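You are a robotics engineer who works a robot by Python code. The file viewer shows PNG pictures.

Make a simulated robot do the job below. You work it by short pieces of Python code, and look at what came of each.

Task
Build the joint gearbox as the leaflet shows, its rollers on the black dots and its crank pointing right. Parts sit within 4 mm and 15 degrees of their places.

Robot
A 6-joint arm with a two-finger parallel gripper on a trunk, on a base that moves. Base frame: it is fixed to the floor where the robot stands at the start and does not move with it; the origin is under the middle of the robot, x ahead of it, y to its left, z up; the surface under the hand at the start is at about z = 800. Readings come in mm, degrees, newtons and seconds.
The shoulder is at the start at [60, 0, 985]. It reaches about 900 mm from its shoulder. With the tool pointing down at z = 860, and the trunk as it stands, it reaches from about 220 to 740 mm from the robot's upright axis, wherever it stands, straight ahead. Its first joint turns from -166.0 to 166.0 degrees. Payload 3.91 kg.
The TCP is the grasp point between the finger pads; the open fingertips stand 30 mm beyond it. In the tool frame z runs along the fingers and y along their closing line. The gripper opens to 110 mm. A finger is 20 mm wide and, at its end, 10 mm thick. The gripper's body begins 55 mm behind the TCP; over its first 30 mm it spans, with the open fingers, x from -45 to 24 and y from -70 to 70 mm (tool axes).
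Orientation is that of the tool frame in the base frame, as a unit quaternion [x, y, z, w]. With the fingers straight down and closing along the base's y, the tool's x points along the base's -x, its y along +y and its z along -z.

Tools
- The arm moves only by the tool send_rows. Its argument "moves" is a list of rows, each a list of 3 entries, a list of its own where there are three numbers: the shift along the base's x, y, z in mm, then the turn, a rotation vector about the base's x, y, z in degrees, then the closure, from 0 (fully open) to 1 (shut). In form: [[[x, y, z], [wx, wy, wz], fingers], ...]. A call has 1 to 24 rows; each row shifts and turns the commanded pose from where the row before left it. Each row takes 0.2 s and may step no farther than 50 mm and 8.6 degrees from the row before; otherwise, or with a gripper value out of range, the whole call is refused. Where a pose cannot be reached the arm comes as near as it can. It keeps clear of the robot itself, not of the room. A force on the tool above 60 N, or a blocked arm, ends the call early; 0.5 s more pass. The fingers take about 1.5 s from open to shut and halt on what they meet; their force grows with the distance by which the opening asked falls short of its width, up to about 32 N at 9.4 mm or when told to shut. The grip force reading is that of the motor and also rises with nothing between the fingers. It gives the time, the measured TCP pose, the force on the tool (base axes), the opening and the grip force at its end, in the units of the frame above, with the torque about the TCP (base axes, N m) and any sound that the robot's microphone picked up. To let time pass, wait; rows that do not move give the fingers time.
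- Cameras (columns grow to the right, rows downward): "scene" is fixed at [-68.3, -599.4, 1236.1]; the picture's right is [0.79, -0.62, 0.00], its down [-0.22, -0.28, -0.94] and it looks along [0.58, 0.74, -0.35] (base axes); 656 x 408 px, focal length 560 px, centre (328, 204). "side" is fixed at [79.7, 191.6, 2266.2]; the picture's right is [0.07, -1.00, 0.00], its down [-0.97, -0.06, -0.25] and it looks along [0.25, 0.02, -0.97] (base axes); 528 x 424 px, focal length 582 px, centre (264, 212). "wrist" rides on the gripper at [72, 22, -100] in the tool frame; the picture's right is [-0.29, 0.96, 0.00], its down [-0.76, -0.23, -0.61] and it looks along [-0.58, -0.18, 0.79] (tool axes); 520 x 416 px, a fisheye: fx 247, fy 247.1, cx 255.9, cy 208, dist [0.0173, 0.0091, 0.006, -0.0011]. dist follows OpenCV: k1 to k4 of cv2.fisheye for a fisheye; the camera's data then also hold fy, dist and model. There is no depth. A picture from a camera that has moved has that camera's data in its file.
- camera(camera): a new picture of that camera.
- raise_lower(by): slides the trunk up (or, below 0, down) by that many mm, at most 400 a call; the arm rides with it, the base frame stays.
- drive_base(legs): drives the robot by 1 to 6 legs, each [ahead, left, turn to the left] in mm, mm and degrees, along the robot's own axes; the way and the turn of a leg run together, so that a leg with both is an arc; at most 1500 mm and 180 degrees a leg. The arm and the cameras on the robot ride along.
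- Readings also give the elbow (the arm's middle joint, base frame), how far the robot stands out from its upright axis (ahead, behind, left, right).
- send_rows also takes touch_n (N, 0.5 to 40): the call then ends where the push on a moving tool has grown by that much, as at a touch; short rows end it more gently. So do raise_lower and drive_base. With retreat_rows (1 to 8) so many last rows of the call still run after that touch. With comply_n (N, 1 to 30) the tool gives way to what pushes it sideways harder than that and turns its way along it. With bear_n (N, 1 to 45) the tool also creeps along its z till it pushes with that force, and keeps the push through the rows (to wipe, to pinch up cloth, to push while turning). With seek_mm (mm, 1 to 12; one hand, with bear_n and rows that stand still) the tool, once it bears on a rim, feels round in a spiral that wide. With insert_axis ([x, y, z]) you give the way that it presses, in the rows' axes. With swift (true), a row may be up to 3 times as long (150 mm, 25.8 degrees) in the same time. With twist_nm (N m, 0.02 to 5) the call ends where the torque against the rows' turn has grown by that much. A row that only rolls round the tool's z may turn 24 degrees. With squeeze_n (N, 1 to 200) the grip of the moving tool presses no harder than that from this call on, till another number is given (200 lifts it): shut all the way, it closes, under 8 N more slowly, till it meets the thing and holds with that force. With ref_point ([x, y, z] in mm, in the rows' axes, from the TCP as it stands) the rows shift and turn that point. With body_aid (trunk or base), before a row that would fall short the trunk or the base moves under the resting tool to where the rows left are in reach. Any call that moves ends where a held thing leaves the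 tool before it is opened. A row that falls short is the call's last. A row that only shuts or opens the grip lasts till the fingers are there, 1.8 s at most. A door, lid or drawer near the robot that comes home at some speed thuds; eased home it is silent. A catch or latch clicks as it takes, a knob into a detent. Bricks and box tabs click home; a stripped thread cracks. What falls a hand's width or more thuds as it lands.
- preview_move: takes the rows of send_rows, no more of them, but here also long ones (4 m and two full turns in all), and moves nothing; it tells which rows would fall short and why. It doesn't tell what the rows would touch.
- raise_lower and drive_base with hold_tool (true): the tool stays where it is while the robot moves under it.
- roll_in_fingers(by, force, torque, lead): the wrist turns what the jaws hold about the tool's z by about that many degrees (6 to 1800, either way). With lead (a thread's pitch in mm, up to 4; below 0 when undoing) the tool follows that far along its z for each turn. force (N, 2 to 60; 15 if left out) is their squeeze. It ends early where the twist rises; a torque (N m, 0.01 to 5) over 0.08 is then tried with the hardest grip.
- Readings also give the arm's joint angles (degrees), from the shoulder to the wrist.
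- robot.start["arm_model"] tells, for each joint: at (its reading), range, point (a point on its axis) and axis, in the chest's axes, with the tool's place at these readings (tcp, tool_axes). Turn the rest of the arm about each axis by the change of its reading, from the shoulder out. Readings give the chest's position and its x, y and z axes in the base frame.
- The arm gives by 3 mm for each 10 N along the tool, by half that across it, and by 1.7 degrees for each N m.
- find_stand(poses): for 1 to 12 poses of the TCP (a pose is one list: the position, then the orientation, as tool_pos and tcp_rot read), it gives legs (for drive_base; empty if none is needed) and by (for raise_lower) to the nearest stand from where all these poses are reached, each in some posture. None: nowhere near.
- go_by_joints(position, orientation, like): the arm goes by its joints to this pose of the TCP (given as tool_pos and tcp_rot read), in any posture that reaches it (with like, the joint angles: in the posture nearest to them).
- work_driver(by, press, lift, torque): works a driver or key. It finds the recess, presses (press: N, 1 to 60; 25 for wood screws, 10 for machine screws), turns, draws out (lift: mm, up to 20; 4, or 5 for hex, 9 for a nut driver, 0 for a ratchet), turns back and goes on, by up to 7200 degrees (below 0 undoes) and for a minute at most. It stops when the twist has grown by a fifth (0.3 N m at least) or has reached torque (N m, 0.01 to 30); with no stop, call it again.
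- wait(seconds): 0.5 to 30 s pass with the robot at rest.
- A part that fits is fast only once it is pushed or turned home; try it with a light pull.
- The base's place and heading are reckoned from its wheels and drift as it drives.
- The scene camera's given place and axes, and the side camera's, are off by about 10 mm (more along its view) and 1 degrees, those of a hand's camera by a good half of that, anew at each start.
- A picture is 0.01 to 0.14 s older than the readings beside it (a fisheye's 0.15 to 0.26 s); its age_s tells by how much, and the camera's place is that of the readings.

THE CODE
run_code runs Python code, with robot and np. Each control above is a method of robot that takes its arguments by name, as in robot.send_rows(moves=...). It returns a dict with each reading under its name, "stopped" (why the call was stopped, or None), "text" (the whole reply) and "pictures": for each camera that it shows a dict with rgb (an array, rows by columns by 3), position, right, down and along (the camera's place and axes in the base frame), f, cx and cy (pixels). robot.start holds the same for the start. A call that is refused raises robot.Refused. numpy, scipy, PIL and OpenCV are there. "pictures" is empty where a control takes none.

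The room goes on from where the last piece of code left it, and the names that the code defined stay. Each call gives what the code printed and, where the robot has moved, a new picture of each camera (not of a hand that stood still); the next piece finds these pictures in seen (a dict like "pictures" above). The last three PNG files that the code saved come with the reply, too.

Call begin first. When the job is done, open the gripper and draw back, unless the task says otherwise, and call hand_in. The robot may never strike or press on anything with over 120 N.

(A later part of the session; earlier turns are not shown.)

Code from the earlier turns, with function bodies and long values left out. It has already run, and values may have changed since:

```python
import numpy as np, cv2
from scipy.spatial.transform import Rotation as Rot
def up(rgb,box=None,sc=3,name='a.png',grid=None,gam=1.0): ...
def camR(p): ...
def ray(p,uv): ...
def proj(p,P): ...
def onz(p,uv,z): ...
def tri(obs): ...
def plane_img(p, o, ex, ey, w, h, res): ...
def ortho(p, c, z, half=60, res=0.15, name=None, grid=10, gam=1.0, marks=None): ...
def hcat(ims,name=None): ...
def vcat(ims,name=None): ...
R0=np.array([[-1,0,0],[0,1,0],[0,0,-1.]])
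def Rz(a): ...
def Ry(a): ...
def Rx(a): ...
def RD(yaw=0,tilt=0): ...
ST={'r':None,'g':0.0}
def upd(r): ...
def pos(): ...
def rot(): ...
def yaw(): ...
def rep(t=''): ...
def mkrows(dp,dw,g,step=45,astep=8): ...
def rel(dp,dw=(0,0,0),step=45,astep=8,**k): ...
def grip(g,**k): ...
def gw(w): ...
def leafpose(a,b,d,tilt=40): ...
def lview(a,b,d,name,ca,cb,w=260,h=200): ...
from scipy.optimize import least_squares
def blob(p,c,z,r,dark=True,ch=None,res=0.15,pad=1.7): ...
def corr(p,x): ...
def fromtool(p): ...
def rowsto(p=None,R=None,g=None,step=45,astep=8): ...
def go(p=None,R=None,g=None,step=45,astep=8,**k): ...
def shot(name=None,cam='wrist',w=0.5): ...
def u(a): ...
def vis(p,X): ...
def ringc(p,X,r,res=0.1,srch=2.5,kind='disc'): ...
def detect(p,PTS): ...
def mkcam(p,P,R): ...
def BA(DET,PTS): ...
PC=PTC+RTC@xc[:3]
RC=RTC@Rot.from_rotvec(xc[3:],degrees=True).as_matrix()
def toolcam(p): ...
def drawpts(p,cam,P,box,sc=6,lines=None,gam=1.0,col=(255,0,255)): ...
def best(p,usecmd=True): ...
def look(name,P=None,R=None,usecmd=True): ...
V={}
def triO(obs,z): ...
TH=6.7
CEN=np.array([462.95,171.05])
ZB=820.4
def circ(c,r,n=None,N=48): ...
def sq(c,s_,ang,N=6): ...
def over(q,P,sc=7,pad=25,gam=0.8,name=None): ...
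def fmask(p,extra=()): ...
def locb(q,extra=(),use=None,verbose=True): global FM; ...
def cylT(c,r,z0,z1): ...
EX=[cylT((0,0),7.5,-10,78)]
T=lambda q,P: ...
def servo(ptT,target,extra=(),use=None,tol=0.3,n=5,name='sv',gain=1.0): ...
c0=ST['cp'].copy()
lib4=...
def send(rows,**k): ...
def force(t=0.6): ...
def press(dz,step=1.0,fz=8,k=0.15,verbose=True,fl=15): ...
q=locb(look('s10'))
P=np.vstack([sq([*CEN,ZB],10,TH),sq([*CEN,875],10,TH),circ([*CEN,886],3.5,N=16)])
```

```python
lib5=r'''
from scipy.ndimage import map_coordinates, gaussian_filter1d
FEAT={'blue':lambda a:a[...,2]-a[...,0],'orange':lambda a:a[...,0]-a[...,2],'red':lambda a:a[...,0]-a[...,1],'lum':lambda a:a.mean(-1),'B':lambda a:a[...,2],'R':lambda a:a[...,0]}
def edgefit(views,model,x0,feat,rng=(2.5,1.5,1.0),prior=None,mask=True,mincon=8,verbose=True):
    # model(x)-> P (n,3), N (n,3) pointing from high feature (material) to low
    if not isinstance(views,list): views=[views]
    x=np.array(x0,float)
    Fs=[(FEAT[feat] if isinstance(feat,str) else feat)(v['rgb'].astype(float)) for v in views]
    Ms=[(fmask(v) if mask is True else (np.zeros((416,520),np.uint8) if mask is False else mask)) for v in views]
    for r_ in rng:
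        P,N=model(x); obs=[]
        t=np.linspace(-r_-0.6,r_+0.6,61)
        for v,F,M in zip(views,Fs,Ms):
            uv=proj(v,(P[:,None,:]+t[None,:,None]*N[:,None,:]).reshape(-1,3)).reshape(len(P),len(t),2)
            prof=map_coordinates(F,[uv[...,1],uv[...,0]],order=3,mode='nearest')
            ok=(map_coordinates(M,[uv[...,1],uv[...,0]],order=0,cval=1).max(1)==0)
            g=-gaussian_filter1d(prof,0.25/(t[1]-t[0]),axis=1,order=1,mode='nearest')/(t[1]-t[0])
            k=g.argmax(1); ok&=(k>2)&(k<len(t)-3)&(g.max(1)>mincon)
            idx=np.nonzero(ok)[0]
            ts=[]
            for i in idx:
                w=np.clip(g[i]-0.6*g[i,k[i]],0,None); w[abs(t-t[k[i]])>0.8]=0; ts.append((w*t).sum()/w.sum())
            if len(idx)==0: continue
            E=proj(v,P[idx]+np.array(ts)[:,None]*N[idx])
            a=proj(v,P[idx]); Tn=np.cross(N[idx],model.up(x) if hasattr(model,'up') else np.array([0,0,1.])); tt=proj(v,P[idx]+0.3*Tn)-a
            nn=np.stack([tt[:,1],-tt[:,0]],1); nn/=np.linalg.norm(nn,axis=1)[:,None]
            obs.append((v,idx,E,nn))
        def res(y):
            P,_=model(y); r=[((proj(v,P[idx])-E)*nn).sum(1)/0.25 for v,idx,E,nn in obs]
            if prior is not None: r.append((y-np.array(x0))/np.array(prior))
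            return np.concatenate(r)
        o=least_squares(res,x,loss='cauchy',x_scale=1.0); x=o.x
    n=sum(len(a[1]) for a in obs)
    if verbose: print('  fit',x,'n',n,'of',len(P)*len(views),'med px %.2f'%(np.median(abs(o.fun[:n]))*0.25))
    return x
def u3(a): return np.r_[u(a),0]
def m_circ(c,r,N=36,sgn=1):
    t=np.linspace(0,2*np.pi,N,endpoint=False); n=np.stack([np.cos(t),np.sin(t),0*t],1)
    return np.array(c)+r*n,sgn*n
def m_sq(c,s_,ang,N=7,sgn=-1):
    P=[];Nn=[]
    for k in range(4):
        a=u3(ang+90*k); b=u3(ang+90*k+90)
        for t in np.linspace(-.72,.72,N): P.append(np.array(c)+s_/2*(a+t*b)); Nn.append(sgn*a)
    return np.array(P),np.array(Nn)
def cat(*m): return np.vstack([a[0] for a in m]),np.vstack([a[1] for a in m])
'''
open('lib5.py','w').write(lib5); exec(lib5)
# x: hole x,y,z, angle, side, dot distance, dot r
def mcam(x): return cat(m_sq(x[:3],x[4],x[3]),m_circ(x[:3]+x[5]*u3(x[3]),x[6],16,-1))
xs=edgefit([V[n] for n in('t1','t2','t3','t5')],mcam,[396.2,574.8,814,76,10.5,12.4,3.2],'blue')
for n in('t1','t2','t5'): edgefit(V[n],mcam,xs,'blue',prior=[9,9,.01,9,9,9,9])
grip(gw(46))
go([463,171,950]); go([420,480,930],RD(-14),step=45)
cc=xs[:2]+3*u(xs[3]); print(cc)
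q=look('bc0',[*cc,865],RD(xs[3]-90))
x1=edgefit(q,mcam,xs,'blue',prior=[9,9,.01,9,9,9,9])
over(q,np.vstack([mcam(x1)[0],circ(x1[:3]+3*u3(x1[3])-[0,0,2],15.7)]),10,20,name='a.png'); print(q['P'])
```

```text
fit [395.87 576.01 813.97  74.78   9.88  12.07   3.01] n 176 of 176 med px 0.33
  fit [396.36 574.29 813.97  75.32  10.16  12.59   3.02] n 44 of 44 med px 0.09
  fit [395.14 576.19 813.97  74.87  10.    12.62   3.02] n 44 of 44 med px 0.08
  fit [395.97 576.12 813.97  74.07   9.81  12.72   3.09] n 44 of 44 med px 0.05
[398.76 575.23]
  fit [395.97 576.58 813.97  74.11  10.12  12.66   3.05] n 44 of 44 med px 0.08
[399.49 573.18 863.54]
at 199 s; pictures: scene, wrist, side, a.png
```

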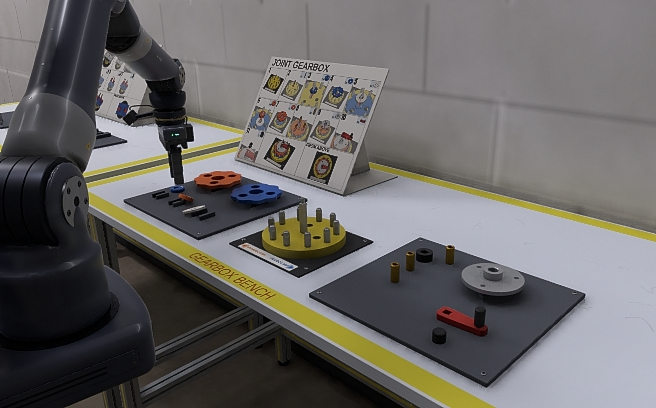

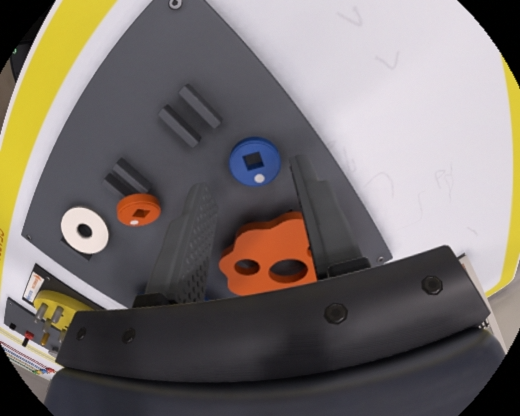

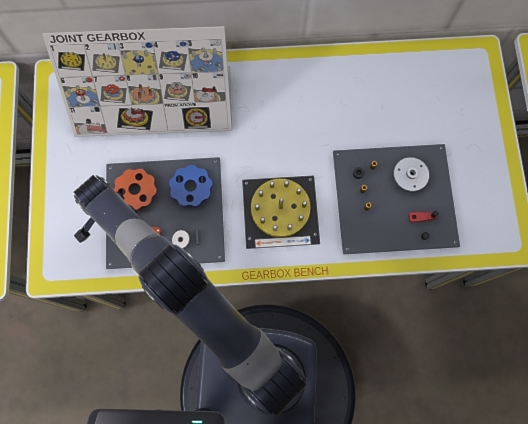

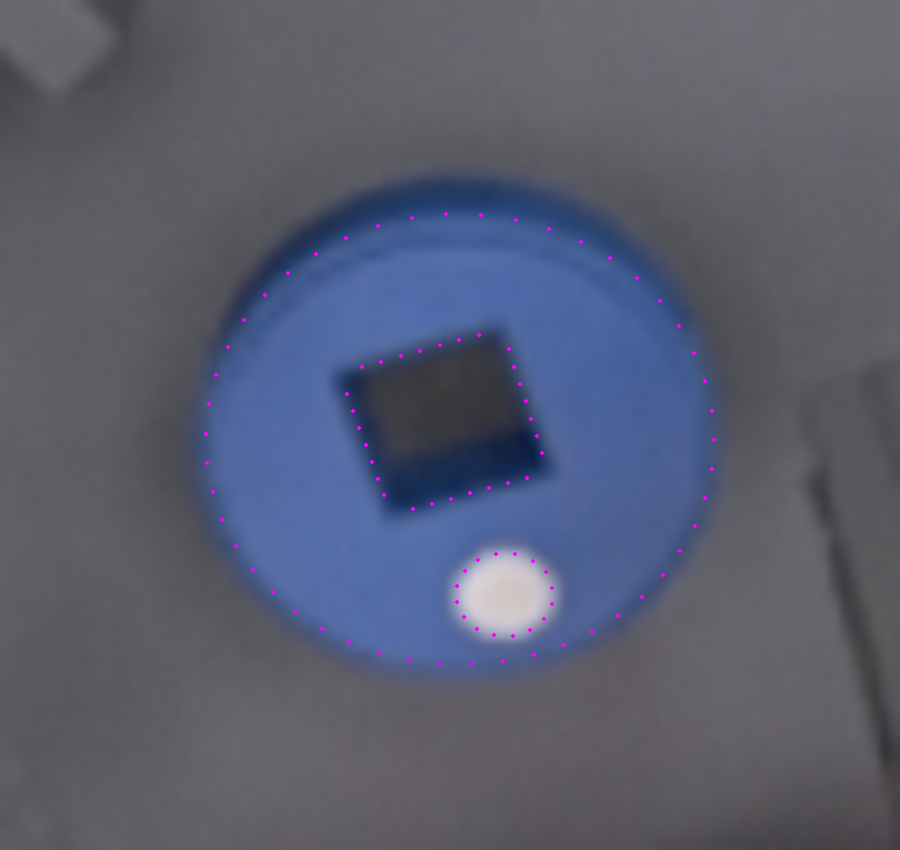

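```python
cc=x1[:2]+3*u(x1[3]); rel([*(cc-q['P'][:2]),0])
rel([0,0,-18],step=9)
q=look('bc1'); x1=edgefit(q,mcam,x1,'blue',prior=[9,9,.01,9,9,9,9]); cc=x1[:2]+3*u(x1[3]); e=cc-T(q,[0,0,26])[:2]; print(q['P'],e)
rel([*e,0])
rel([0,0,-16],step=1,touch_n=3); rep(); print(ST['cp'],force())
q=look('bc2'); x1=edgefit(q,mcam,x1,'blue',prior=[9,9,.01,9,9,9,9]); cc=x1[:2]+3*u(x1[3]); e=cc-T(q,[0,0,26])[:2]; print(q['P'],e)
over(q,np.vstack([mcam(x1)[0],circ(x1[:3]+3*u3(x1[3])-[0,0,2],16)]),8,40,name='a.png')
```

```text
fit [396.4  576.5  813.97  74.61  10.28  12.7    3.03] n 44 of 44 med px 0.05
[399.24 576.39 845.97] [ 0.18 -0.67]
 t 204.2 pos [398.3 574.8 837.7] yaw -15.4 lean [-0.24 -0.08] F [0.3, -1.0, 0.0] T [-0.01, 0.01, 0.0] w 45.9 ff 0.1 stop stopped in row 11: the force on the tool changed by as much as was asked; the commanded pose now lies on the row's line, as far along as the tool got []
[398.31 577.13 837.7 ] (array([ 0.2,  0.5, -0.2]), array([0.  , 0.02, 0.04]))
  fit [395.08 575.97 813.97  74.41  10.28  12.64   3.03] n 44 of 44 med px 0.06
[398.5  575.3  837.84] [-0.43 -0.11]
at 205 s; pictures: scene, wrist, side, a.png
```

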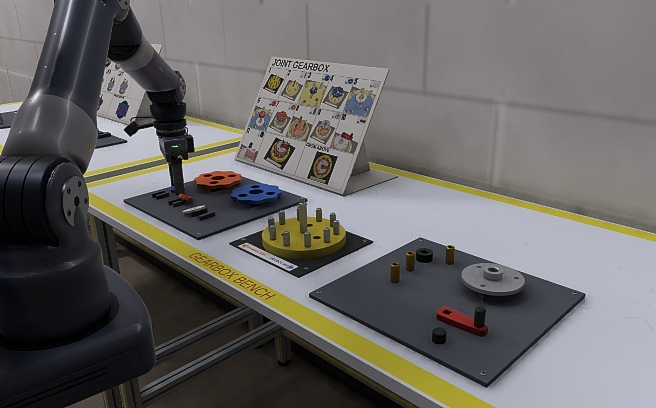

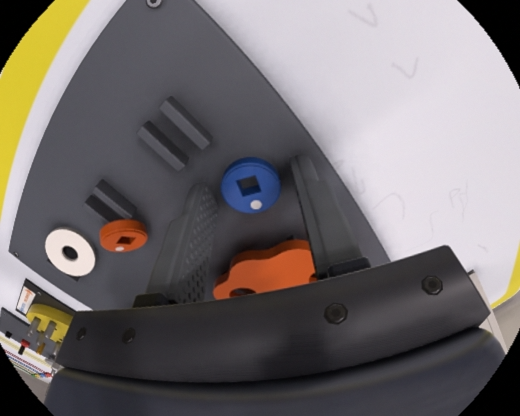

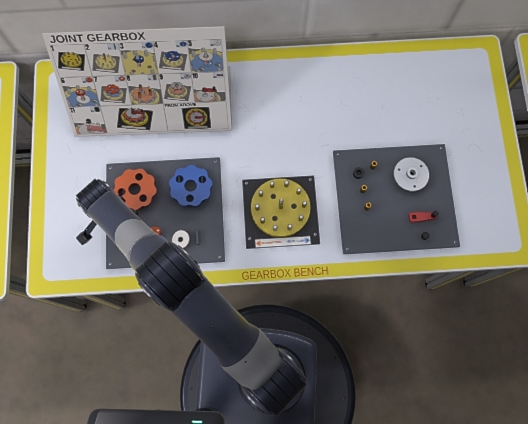

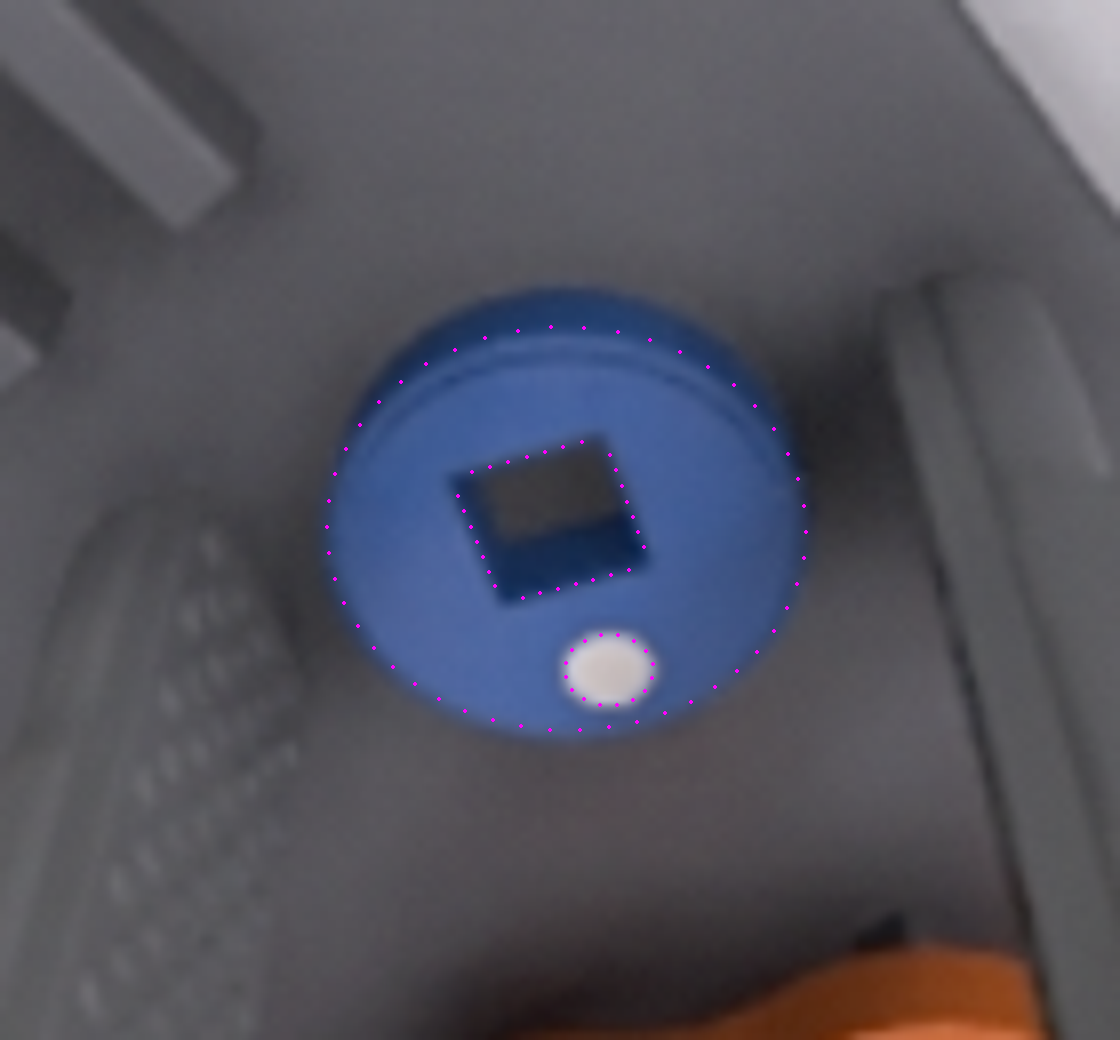

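```python
zt=q['P'][2]-30.2
def arc(c,r,a0,a1,N=20,sgn=1):
    n=np.array([u3(a) for a in np.linspace(a0,a1,N)]); return np.array(c)+r*n,sgn*n
def viewang(q,c):
    d=q['position'][:2]-np.array(c[:2]); return np.degrees(np.arctan2(d[0],-d[1]))
va=viewang(q,cc)
xb=edgefit(q,lambda x:arc([x[0],x[1],zt],x[2],va-75,va+75,30),[cc[0],cc[1],16],'blue',mincon=3)
xb=edgefit(q,lambda x:arc([x[0],x[1],zt],x[2],va-75,va+75,30),[cc[0],cc[1],16],'blue',mincon=3,prior=[9,9,.01])
for z in (814,815,816,817):
    x_=x1.copy(); x_[:3]=onz(q,proj(q,x1[:3]),z)[0]; x_=edgefit(q,mcam,x_,'blue',prior=[9,9,.01,9,9,9,9]); print(z,x_[:2]+3*u(x_[3]))
hcat([ortho(q,cc,zt,20,0.06,grid=5,gam=0.7,marks=[(*xb[:2],16)]),ortho(V['t5'],cc,816,20,0.06,grid=5,gam=0.7)],'a.png')
```

```text
fit [396.91 576.02  15.09] n 30 of 30 med px 0.10
  fit [397.66 575.31  16.  ] n 30 of 30 med px 0.25
  fit [395.07 575.98 814.    74.42  10.28  12.64   3.03] n 44 of 44 med px 0.06
814 [397.96 575.18]
  fit [394.55 576.35 815.    74.41  10.18  12.52   3.  ] n 44 of 44 med px 0.06
815 [397.44 575.54]
  fit [394.03 576.72 816.    74.42  10.09  12.4    2.97] n 44 of 44 med px 0.06
816 [396.92 575.91]
  fit [393.51 577.08 817.    74.41   9.99  12.29   2.94] n 44 of 44 med px 0.06
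817 [396.4  576.28]
at 205 s; pictures: a.png
```

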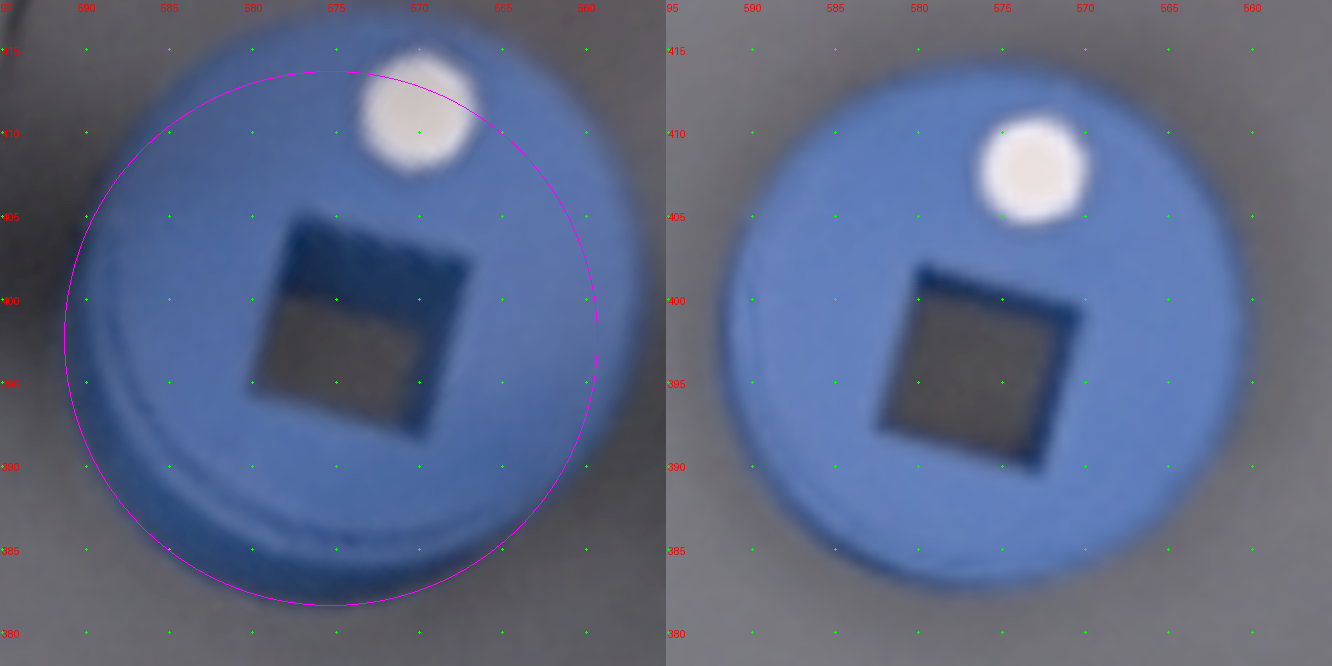

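```python
rel([-0.7,0.3,0.7])
grip(1,squeeze_n=25); rep(); print(force())
q=look('bc3'); x_=edgefit(q,mcam,[394.5,576.4,815.5,74.4,10.15,12.46,3],'blue',prior=[9,9,.01,9,9,9,9]); print(q['P'],(x_[:3]-q['P'])@q['R'])
rel([0,0,30],step=10)
def tview(p):
    # pretend the tool sits at the origin, pointing down at yaw 0
    o=mkcam(p,R0@PC,R0@RC); o['P']=np.zeros(3); o['R']=R0; return o
q=tview(look('bc4'))
hb=edgefit(q,mcam,[-3.5,0,-22.9,90,10.15,12.46,3],'blue',prior=[9,9,.01,9,9,9,9])
over(q,np.vstack([mcam(hb)[0],circ(hb[:3]+3*u3(hb[3])-[0,0,2],15.8),circ(hb[:3]+3*u3(hb[3])-[0,0,8],15.8)]),10,20,name='a.png')
```

```text
t 206.8 pos [397.5 576.  839. ] yaw -15.4 lean [-0.24 -0.08] F [0.2, 0.4, 0.0] T [0.0, -0.02, -0.01] w 30.8 ff 23.1 stop None []
(array([0.6, 0. , 0.2]), array([-0.04, -0.01, -0.04]))
  fit [394.94 577.23 815.5   74.27  10.    12.46   2.96] n 41 of 44 med px 0.05
[398.08 575.9  838.55] [ 3.33  0.48 23.06]
  fit [ -3.49   0.59 -22.9   89.31   9.99  12.53   2.95] n 43 of 44 med px 0.07
at 209 s; pictures: scene, wrist, side, a.png
```

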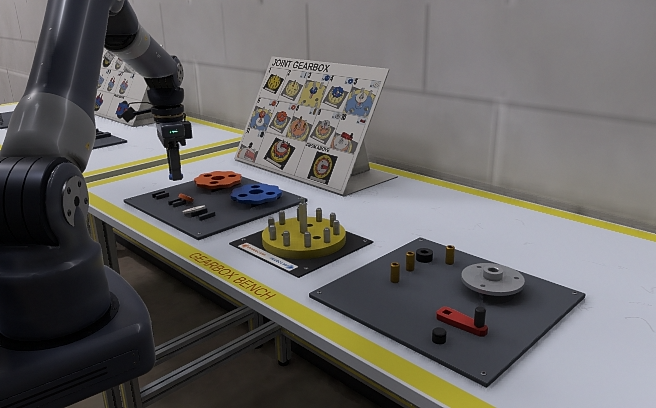

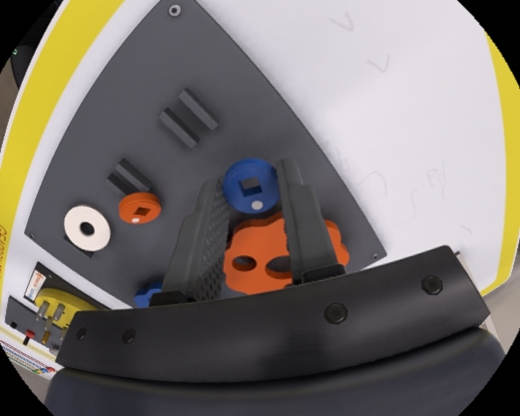

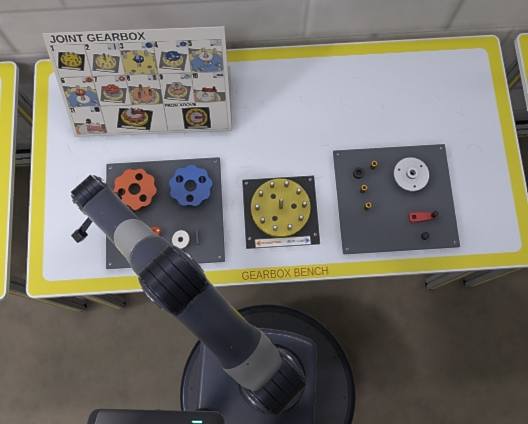

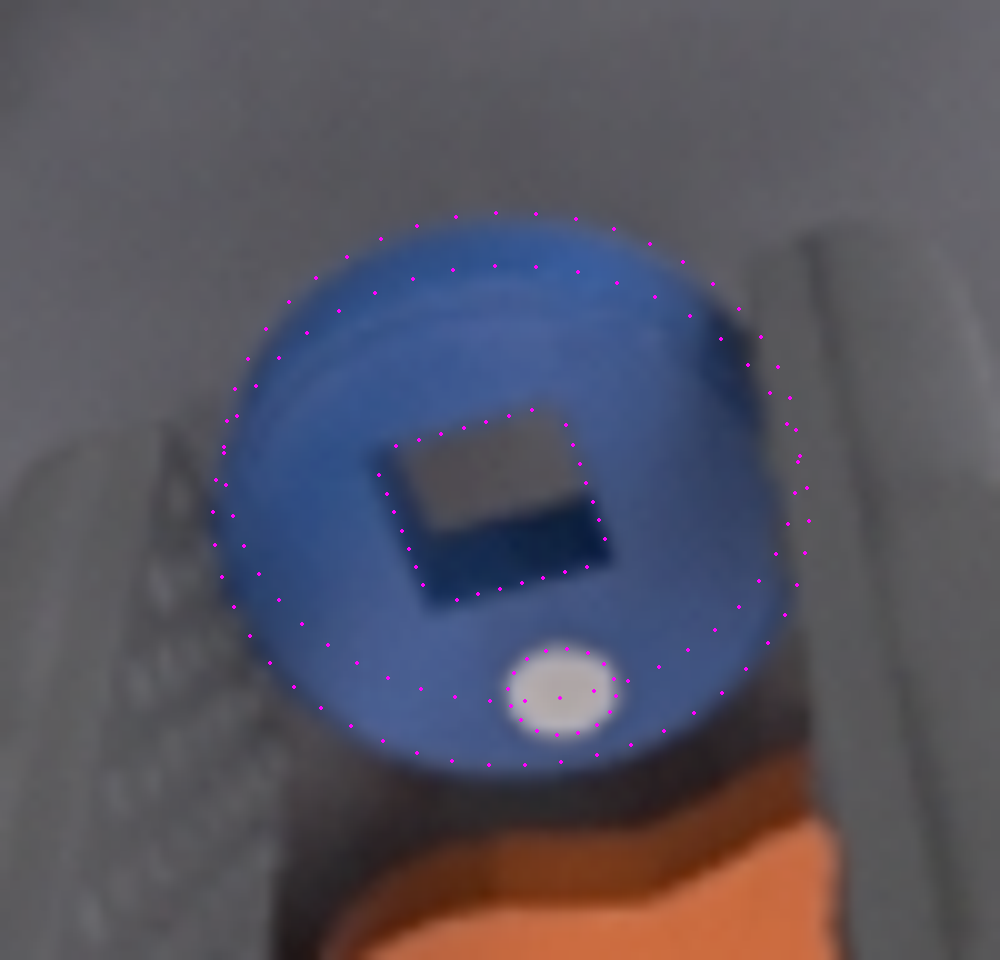

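```python
hT=R0.T@hb[:3]; yw=TH-hb[3]
def place_pose(hT,yw,target,z): 
    R=RD(yw); o=R@np.array(hT); return [target[0]-o[0],target[1]-o[1],z],R
go([400,560,945]); go(*place_pose(hT,yw,CEN,945)); go(*place_pose(hT,yw,CEN,922),step=10,touch_n=4)
EX=[cylT((0,0),17,20,32),cylT((3.5,0),8,30,105)]
q=servo(hT+[0,0,8],CEN,EX)
print('yaw',np.degrees(np.arctan2((q['R']@R0.T)[1,0],(q['R']@R0.T)[0,0])),yw)
hb2=edgefit(tview(q),mcam,hb,'blue',prior=[9,9,.01,9,9,9,9])
over(q,np.vstack([sq([*CEN,875],10,TH),circ([*CEN,886],2.6,N=16),T(q,sq(hb[:3],10.4,hb[3])@R0)]),12,25,name='a.png')
```

```text
servo err [-0.3   4.44] z 892.37 lean [-0.17 -0.18] P-cmd [ 0.38 -4.34  1.29]
 servo err [-0.44 -0.7 ] z 890.8 lean [-0.26 -0.24] P-cmd [ 0.87 -3.61 -0.28]
 servo err [-0.47 -0.2 ] z 891.27 lean [-0.24 -0.22] P-cmd [ 1.32 -3.42  0.19]
 servo err [0.92 0.38] z 891.77 lean [-0.26 -0.2 ] P-cmd [ 0.43 -3.81  0.68]
 servo err [-0.41 -0.42] z 891.57 lean [-0.26 -0.16] P-cmd [ 0.84 -3.42  0.48]
yaw -82.69893771863399 -82.6084750215712
  fit [ -3.35   0.52 -22.9   89.5   10.22  12.34   2.98] n 44 of 44 med px 0.12
at 219 s; pictures: scene, wrist, side, a.png
```

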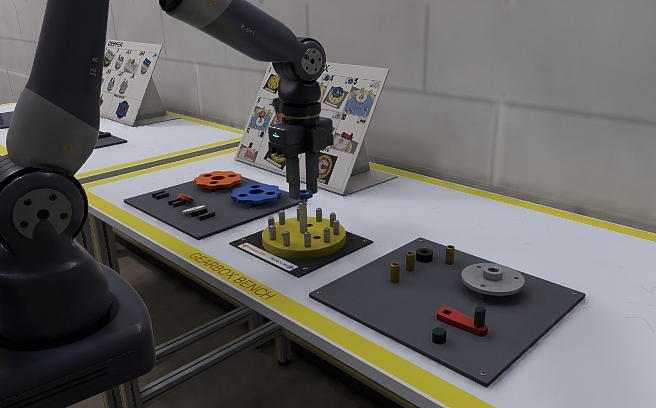

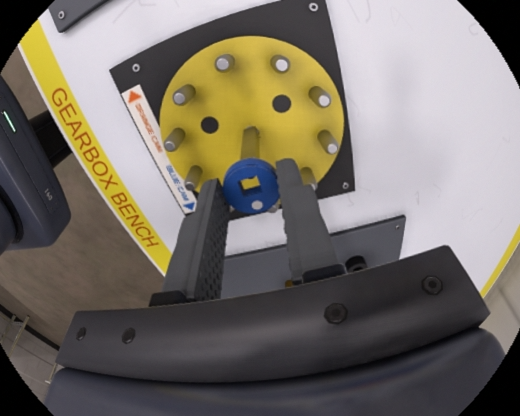

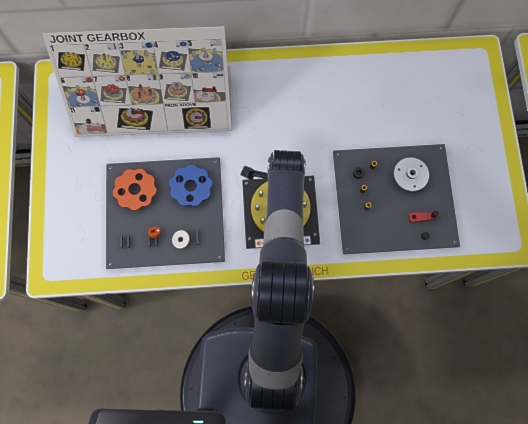

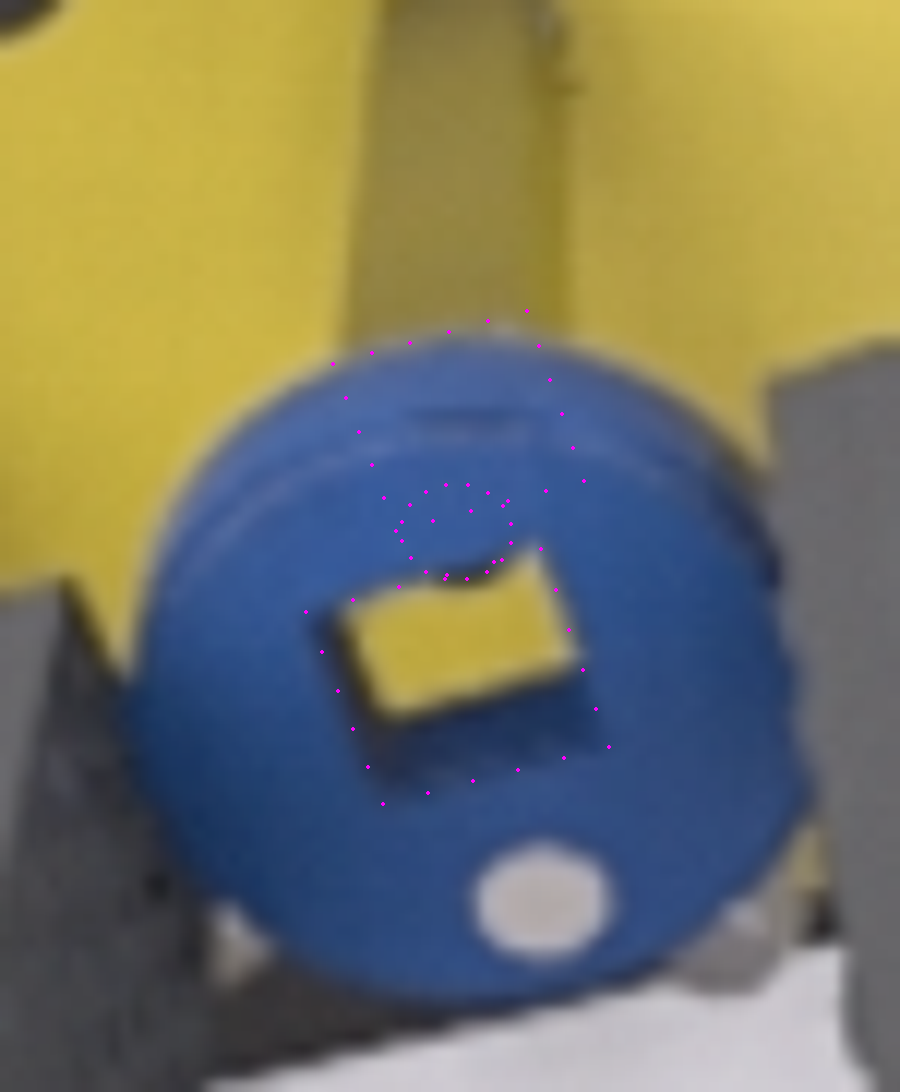

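```python
ST['cp']=ST['cp']+np.array([0.8,-3.55,0.4])
rel([-0.2,-0.2,-12.5],step=2,touch_n=3); rep()
q=servo(hT+[0,0,8],CEN,EX,n=1)
over(q,np.vstack([circ([*CEN,886],2.6,N=16),T(q,sq(hb[:3],10.4,hb[3])@R0)]),14,25,name='a.png')
```

```text
t 220.4 pos [463.5 169.4 910.8] yaw -82.6 lean [-0.14 -0.33] F [-0.6, 0.3, -0.6] T [0.01, -0.03, 0.01] w 30.8 ff 23.5 stop None []
 servo err [ 0.07 -1.14] z 879.25 lean [-0.27 -0.18] P-cmd [-0.24  1.07  0.27]
at 221 s; pictures: scene, wrist, side, a.png
```

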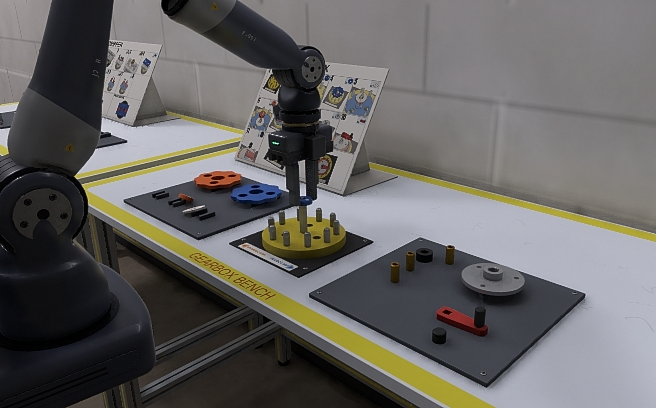

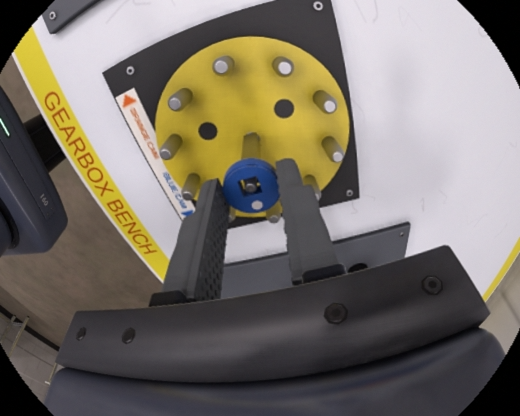

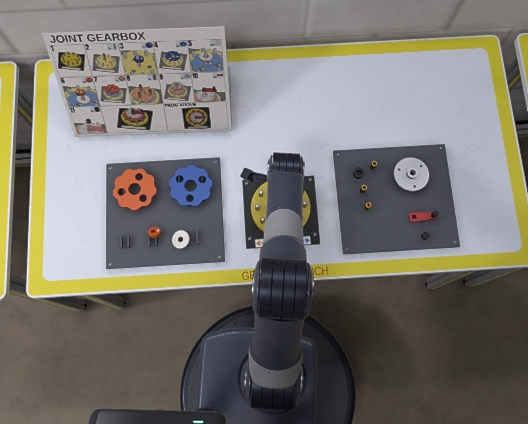

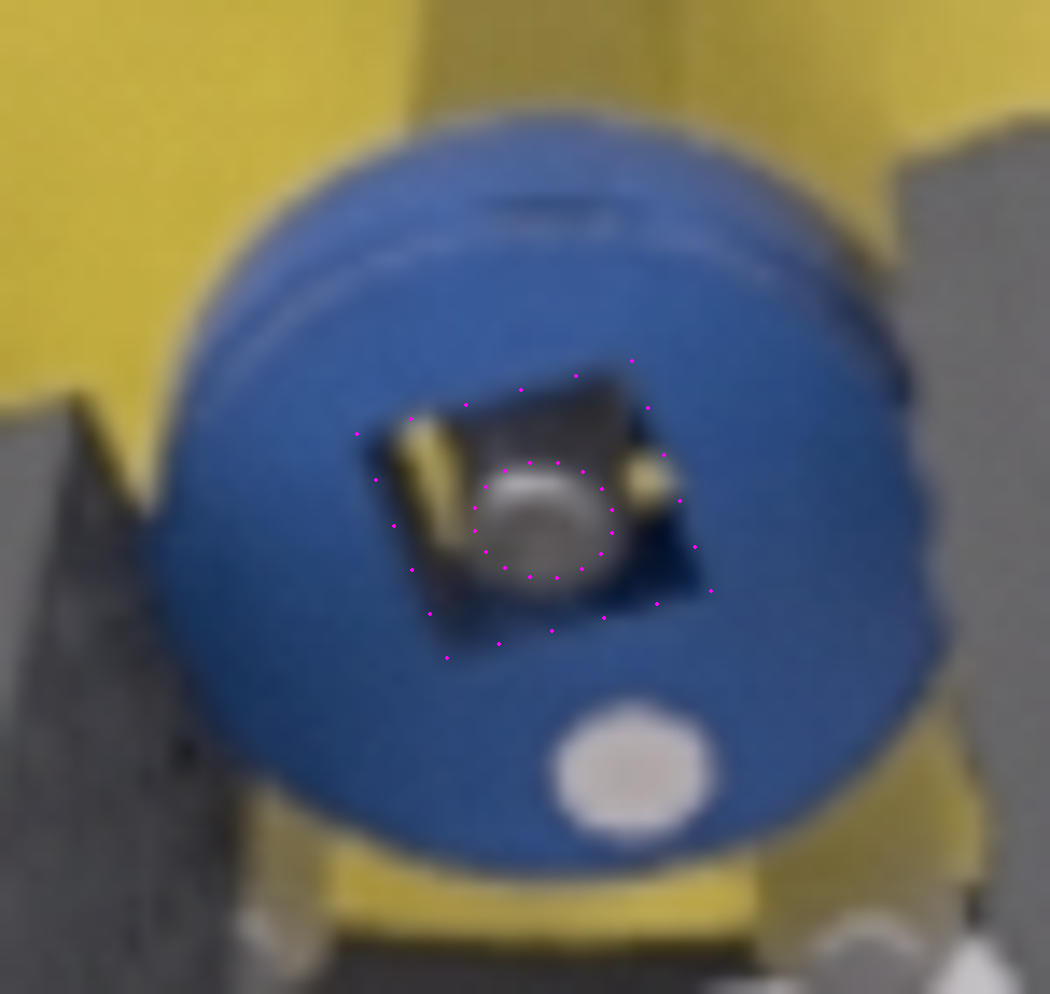

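```python
q=servo(hT+[0,0,8],CEN+[0,-0.2],EX,n=4,tol=0.3,gain=0.8)
over(q,np.vstack([circ([*CEN,886],2.6,N=16),T(q,sq(hb[:3],10.4,hb[3])@R0)]),12,25,name='a.png')
ok=press(10,1.0,fz=3.5); print(ok)
q=servo(hT+[0,0,8],CEN,EX,n=1)
hb2=edgefit(tview(q),mcam,hb,'blue',prior=[9,9,.01,9,9,9,9])
over(q,np.vstack([circ([*CEN,886],2.6,N=16),T(q,sq(hb[:3],10.4,hb[3])@R0)]),12,25,name='b.png')
```

```text
servo err [ 0.03 -1.36] z 879.3 lean [-0.27 -0.18] P-cmd [-0.2   1.09  0.31]
 servo err [ 0.83 -0.3 ] z 879.0 lean [-0.14 -0.25] P-cmd [-1.1   1.15  0.02]
 servo err [-0.11  0.75] z 878.52 lean [-0.27 -0.19] P-cmd [-0.76  0.3  -0.47]
 servo err [-0.18 -0.36] z 879.33 lean [-0.2  -0.15] P-cmd [-0.64  0.8   0.34]
  cz 908.9 pos [464.7 169.7 909.2] F [1.2 1.  0.3] T [ 0.02  0.   -0.02] w 30.8
  cz 907.9 pos [466.2 169.4 907.9] F [-0.6  0.1 -0.8] T [ 0.01 -0.01 -0.02] w 30.8
  cz 906.9 pos [464.6 169.1 907.2] F [0.1 0.5 0.6] T [0.02 0.01 0.01] w 30.8
  cz 905.9 pos [464.3 169.6 906.9] F [-0.1  0.9 -0.1] T [ 0.01 -0.01  0.  ] w 30.8
  cz 904.9 pos [463.  169.6 904.8] F [ 0.1  0.4 -0.6] T [ 0.02 -0.02  0.01] w 30.8
  cz 903.9 pos [463.7 169.7 904.6] F [ 0.1  1.3 -0.7] T [-0.01  0.03  0.01] w 30.8
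  cz 902.9 pos [463.1 169.5 903.3] F [-0.7  0.5 -0.6] T [-0.01 -0.02  0.01] w 30.8
  cz 901.9 pos [463.3 171.3 901.3] F [ 0.6 -0.5  0.3] T [0.03 0.01 0.05] w 30.8
  cz 900.9 pos [463.  169.4 900.1] F [0.7 0.1 0.3] T [ 0.01  0.   -0.02] w 30.8
  cz 899.9 pos [464.9 170.  899.4] F [ 0.2 -0.4 -0.7] T [ 0.02  0.02 -0.02] w 30.8
True
 servo err [-0.97 -1.8 ] z 869.31 lean [-0.19 -0.2 ] P-cmd [-0.02  1.99  0.32]
  fit [ -3.51   0.47 -22.9   89.71  10.3   12.5    2.95] n 36 of 44 med px 0.11
at 235 s; pictures: scene, wrist, side, a.png, b.png
```

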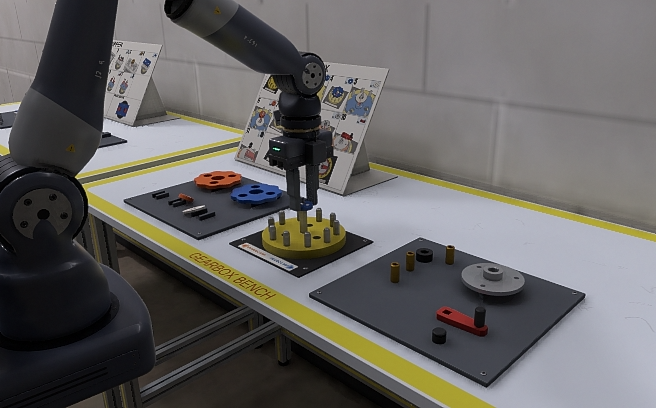

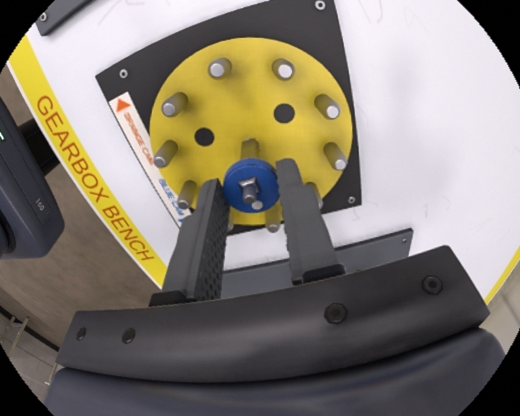

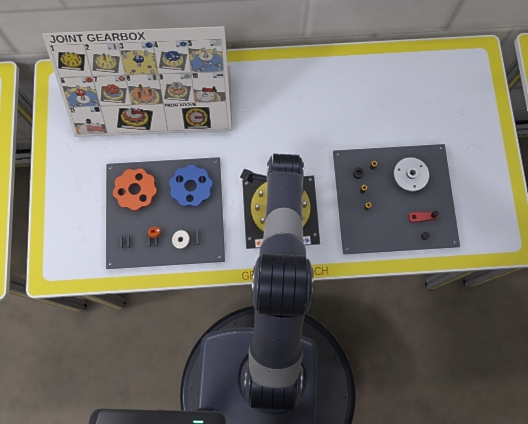

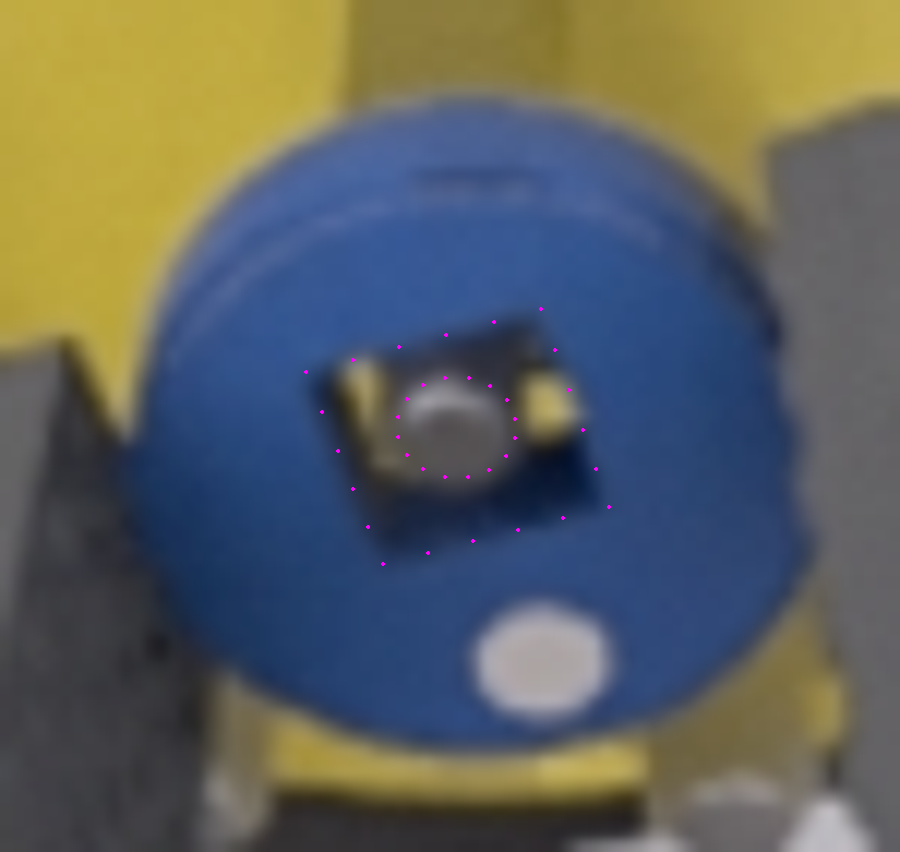

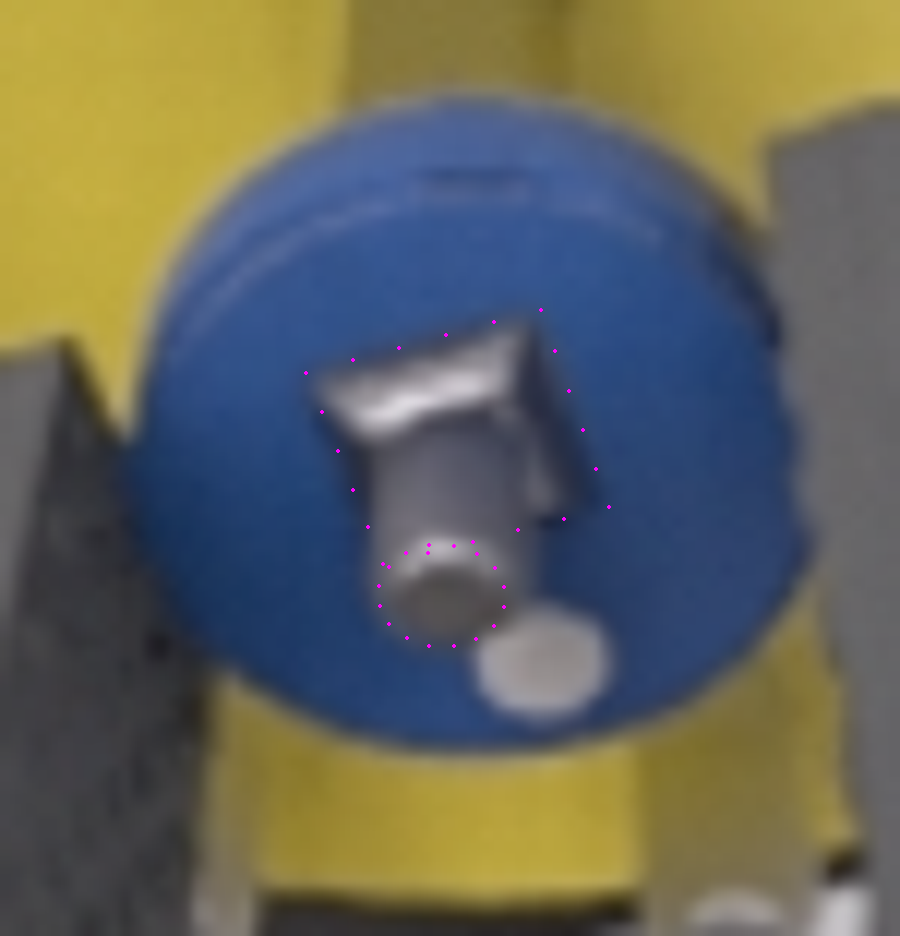

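```python
rel([-0.6,-1.0,0])
ok=press(44,4.0,fz=3.5); print(ok)
q=servo(hT+[0,0,8],CEN,EX,n=1)
if ok: press(8,1.0,fz=3.0)
q=servo(hT+[0,0,8],CEN,EX,n=1)
hb2=edgefit(tview(q),mcam,hb,'blue',prior=[9,9,.01,9,9,9,9])
```

```text
cz 895.9 pos [463.9 168.3 895.5] F [1.1 0.6 0.3] T [ 0.03 -0.02  0.  ] w 30.8
  cz 891.9 pos [464.2 167.2 892.2] F [-0.6  0.6  0.2] T [0.   0.04 0.02] w 30.8
  cz 887.9 pos [464.9 169.2 888.4] F [-0.1 -0.6 -0.2] T [ 0.02  0.05 -0.02] w 30.8
  cz 883.9 pos [461.9 169.  884.6] F [ 0.3  0.9 -0.8] T [-0.04  0.    0.01] w 30.8
  cz 879.9 pos [464.6 169.3 879.9] F [ 0.2  0.6 -0.8] T [ 0.01  0.02 -0.02] w 30.8
  cz 875.9 pos [464.2 169.3 875.3] F [ 0.3 -0.2  0.1] T [-0.03 -0.02  0.01] w 30.8
  cz 871.9 pos [463.1 168.7 872.5] F [-0.4  0.1  0.3] T [0.02 0.01 0.01] w 30.8
  cz 867.9 pos [462.4 170.  868.6] F [ 0.   0.5 -0.2] T [ 0.02 -0.01 -0.03] w 30.8
  cz 863.9 pos [461.7 169.8 864.6] F [-0.5  0.3  0.5] T [-0.04 -0.01  0.  ] w 30.8
  cz 859.9 pos [463.1 169.3 860.5] F [ 0.1 -0.1 -0.5] T [-0.03  0.    0.01] w 30.8
  cz 855.9 pos [463.4 169.1 855. ] F [-0.2 -1.2 -0.3] T [-0.01 -0.02  0.01] w 30.8
True
 servo err [ 0.17 -0.43] z 825.92 lean [-0.24 -0.32] P-cmd [-0.71  1.54  0.94]
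  cz 854.9 pos [463.1 169.3 855.1] F [ 0.  -1.  -0.1] T [ 0.04 -0.01 -0.01] w 30.8
  cz 853.9 pos [464.2 167.7 852.2] F [ 0.1 -0.2 -0.2] T [0.   0.01 0.01] w 30.8
  cz 852.9 pos [465.1 169.  852.4] F [0.1 0.  0.5] T [ 0.03  0.04 -0.03] w 30.8
  cz 851.9 pos [464.8 169.2 851.9] F [-0.9 -0.3  1.9] T [ 0.   -0.01  0.04] w 30.8
  cz 850.9 pos [464.7 169.2 851.9] F [-1.   1.1  3.7] T [ 0.02 -0.02 -0.02] w 30.8
 servo err [-0.65 -1.05] z 820.99 lean [-0.14 -0.12] P-cmd [0.2  2.21 1.  ]
  fit [ -1.39  -1.58 -22.9   88.79  14.26  10.35   5.22] n 24 of 44 med px 0.14
at 251 s; pictures: scene, wrist, side
```

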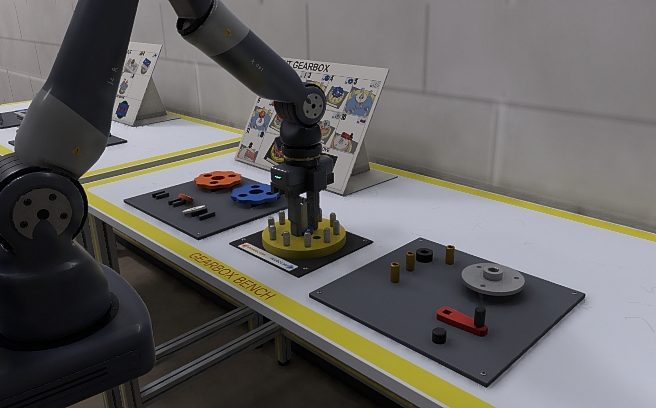

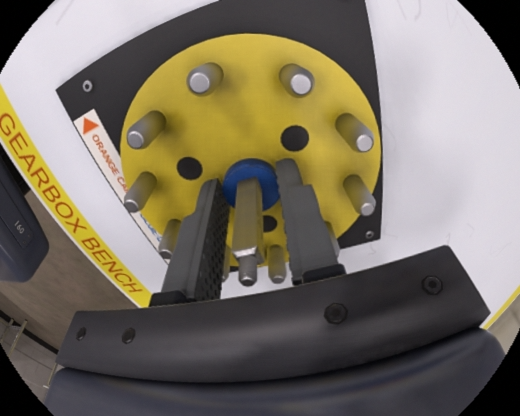

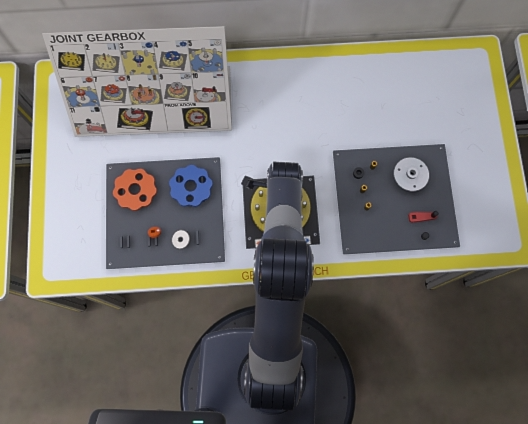

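```python
rel([0,0,1.2]); grip(gw(46)); rel([0,0,85],step=20)
q=locb(look('bc5',[CEN[0],CEN[1],935],RD(-70)))
im=ortho(q,CEN,828.6,30,0.08,grid=5,marks=[(*(CEN+3*u(TH)),15.8),(*(CEN+12.5*u(TH)),3)])
q2=locb(look('bc6',[CEN[0]+30,CEN[1],935],RD(90)))
im2=ortho(q2,CEN,828.6,30,0.08,grid=5,marks=[(*(CEN+3*u(TH)),15.8),(*(CEN+12.5*u(TH)),3)])
hcat([im,im2],'a.png')
grip(0)
go([500,400,935],RD(80))
look('d3',[507,407,890],RD(90)); look('d4',[507,407,890],RD(0)); look('d5',[507,407,890],RD(-80))
ims=[ortho(V[n],(507,407),823,65,0.25,grid=10) for n in ('d3','d4','d5')]; hcat(ims,'b.png')
```

```text
locb dP [-0.3   0.32 -0.35] P [462.43 172.11 934.76] P-cmd [-0.52  1.06 -0.24] lean [-0.1  -0.06] {0: 0.1, 2: 0.1, 4: 0.6, 6: 0.4, 7: 0.2, 8: 0.2, 9: 0.4, 10: 0.7, 11: 0.8, 12: 0.8, 16: 0.2, 17: 0.1}
locb dP [ 0.04  0.84 -0.45] P [491.97 173.72 935.1 ] P-cmd [-0.98  2.67  0.1 ] lean [ 0.   -0.19] {0: 0.3, 1: 0.1, 2: 0.3, 4: 0.3, 5: 0.2, 6: 0.1, 7: 0.1, 8: 0.5, 10: 0.6, 11: 0.5, 12: 0.4, 13: 0.5, 14: 0.1, 16: 0.2, 17: 0.1}
at 270 s; pictures: scene, wrist, side, a.png, b.png
```

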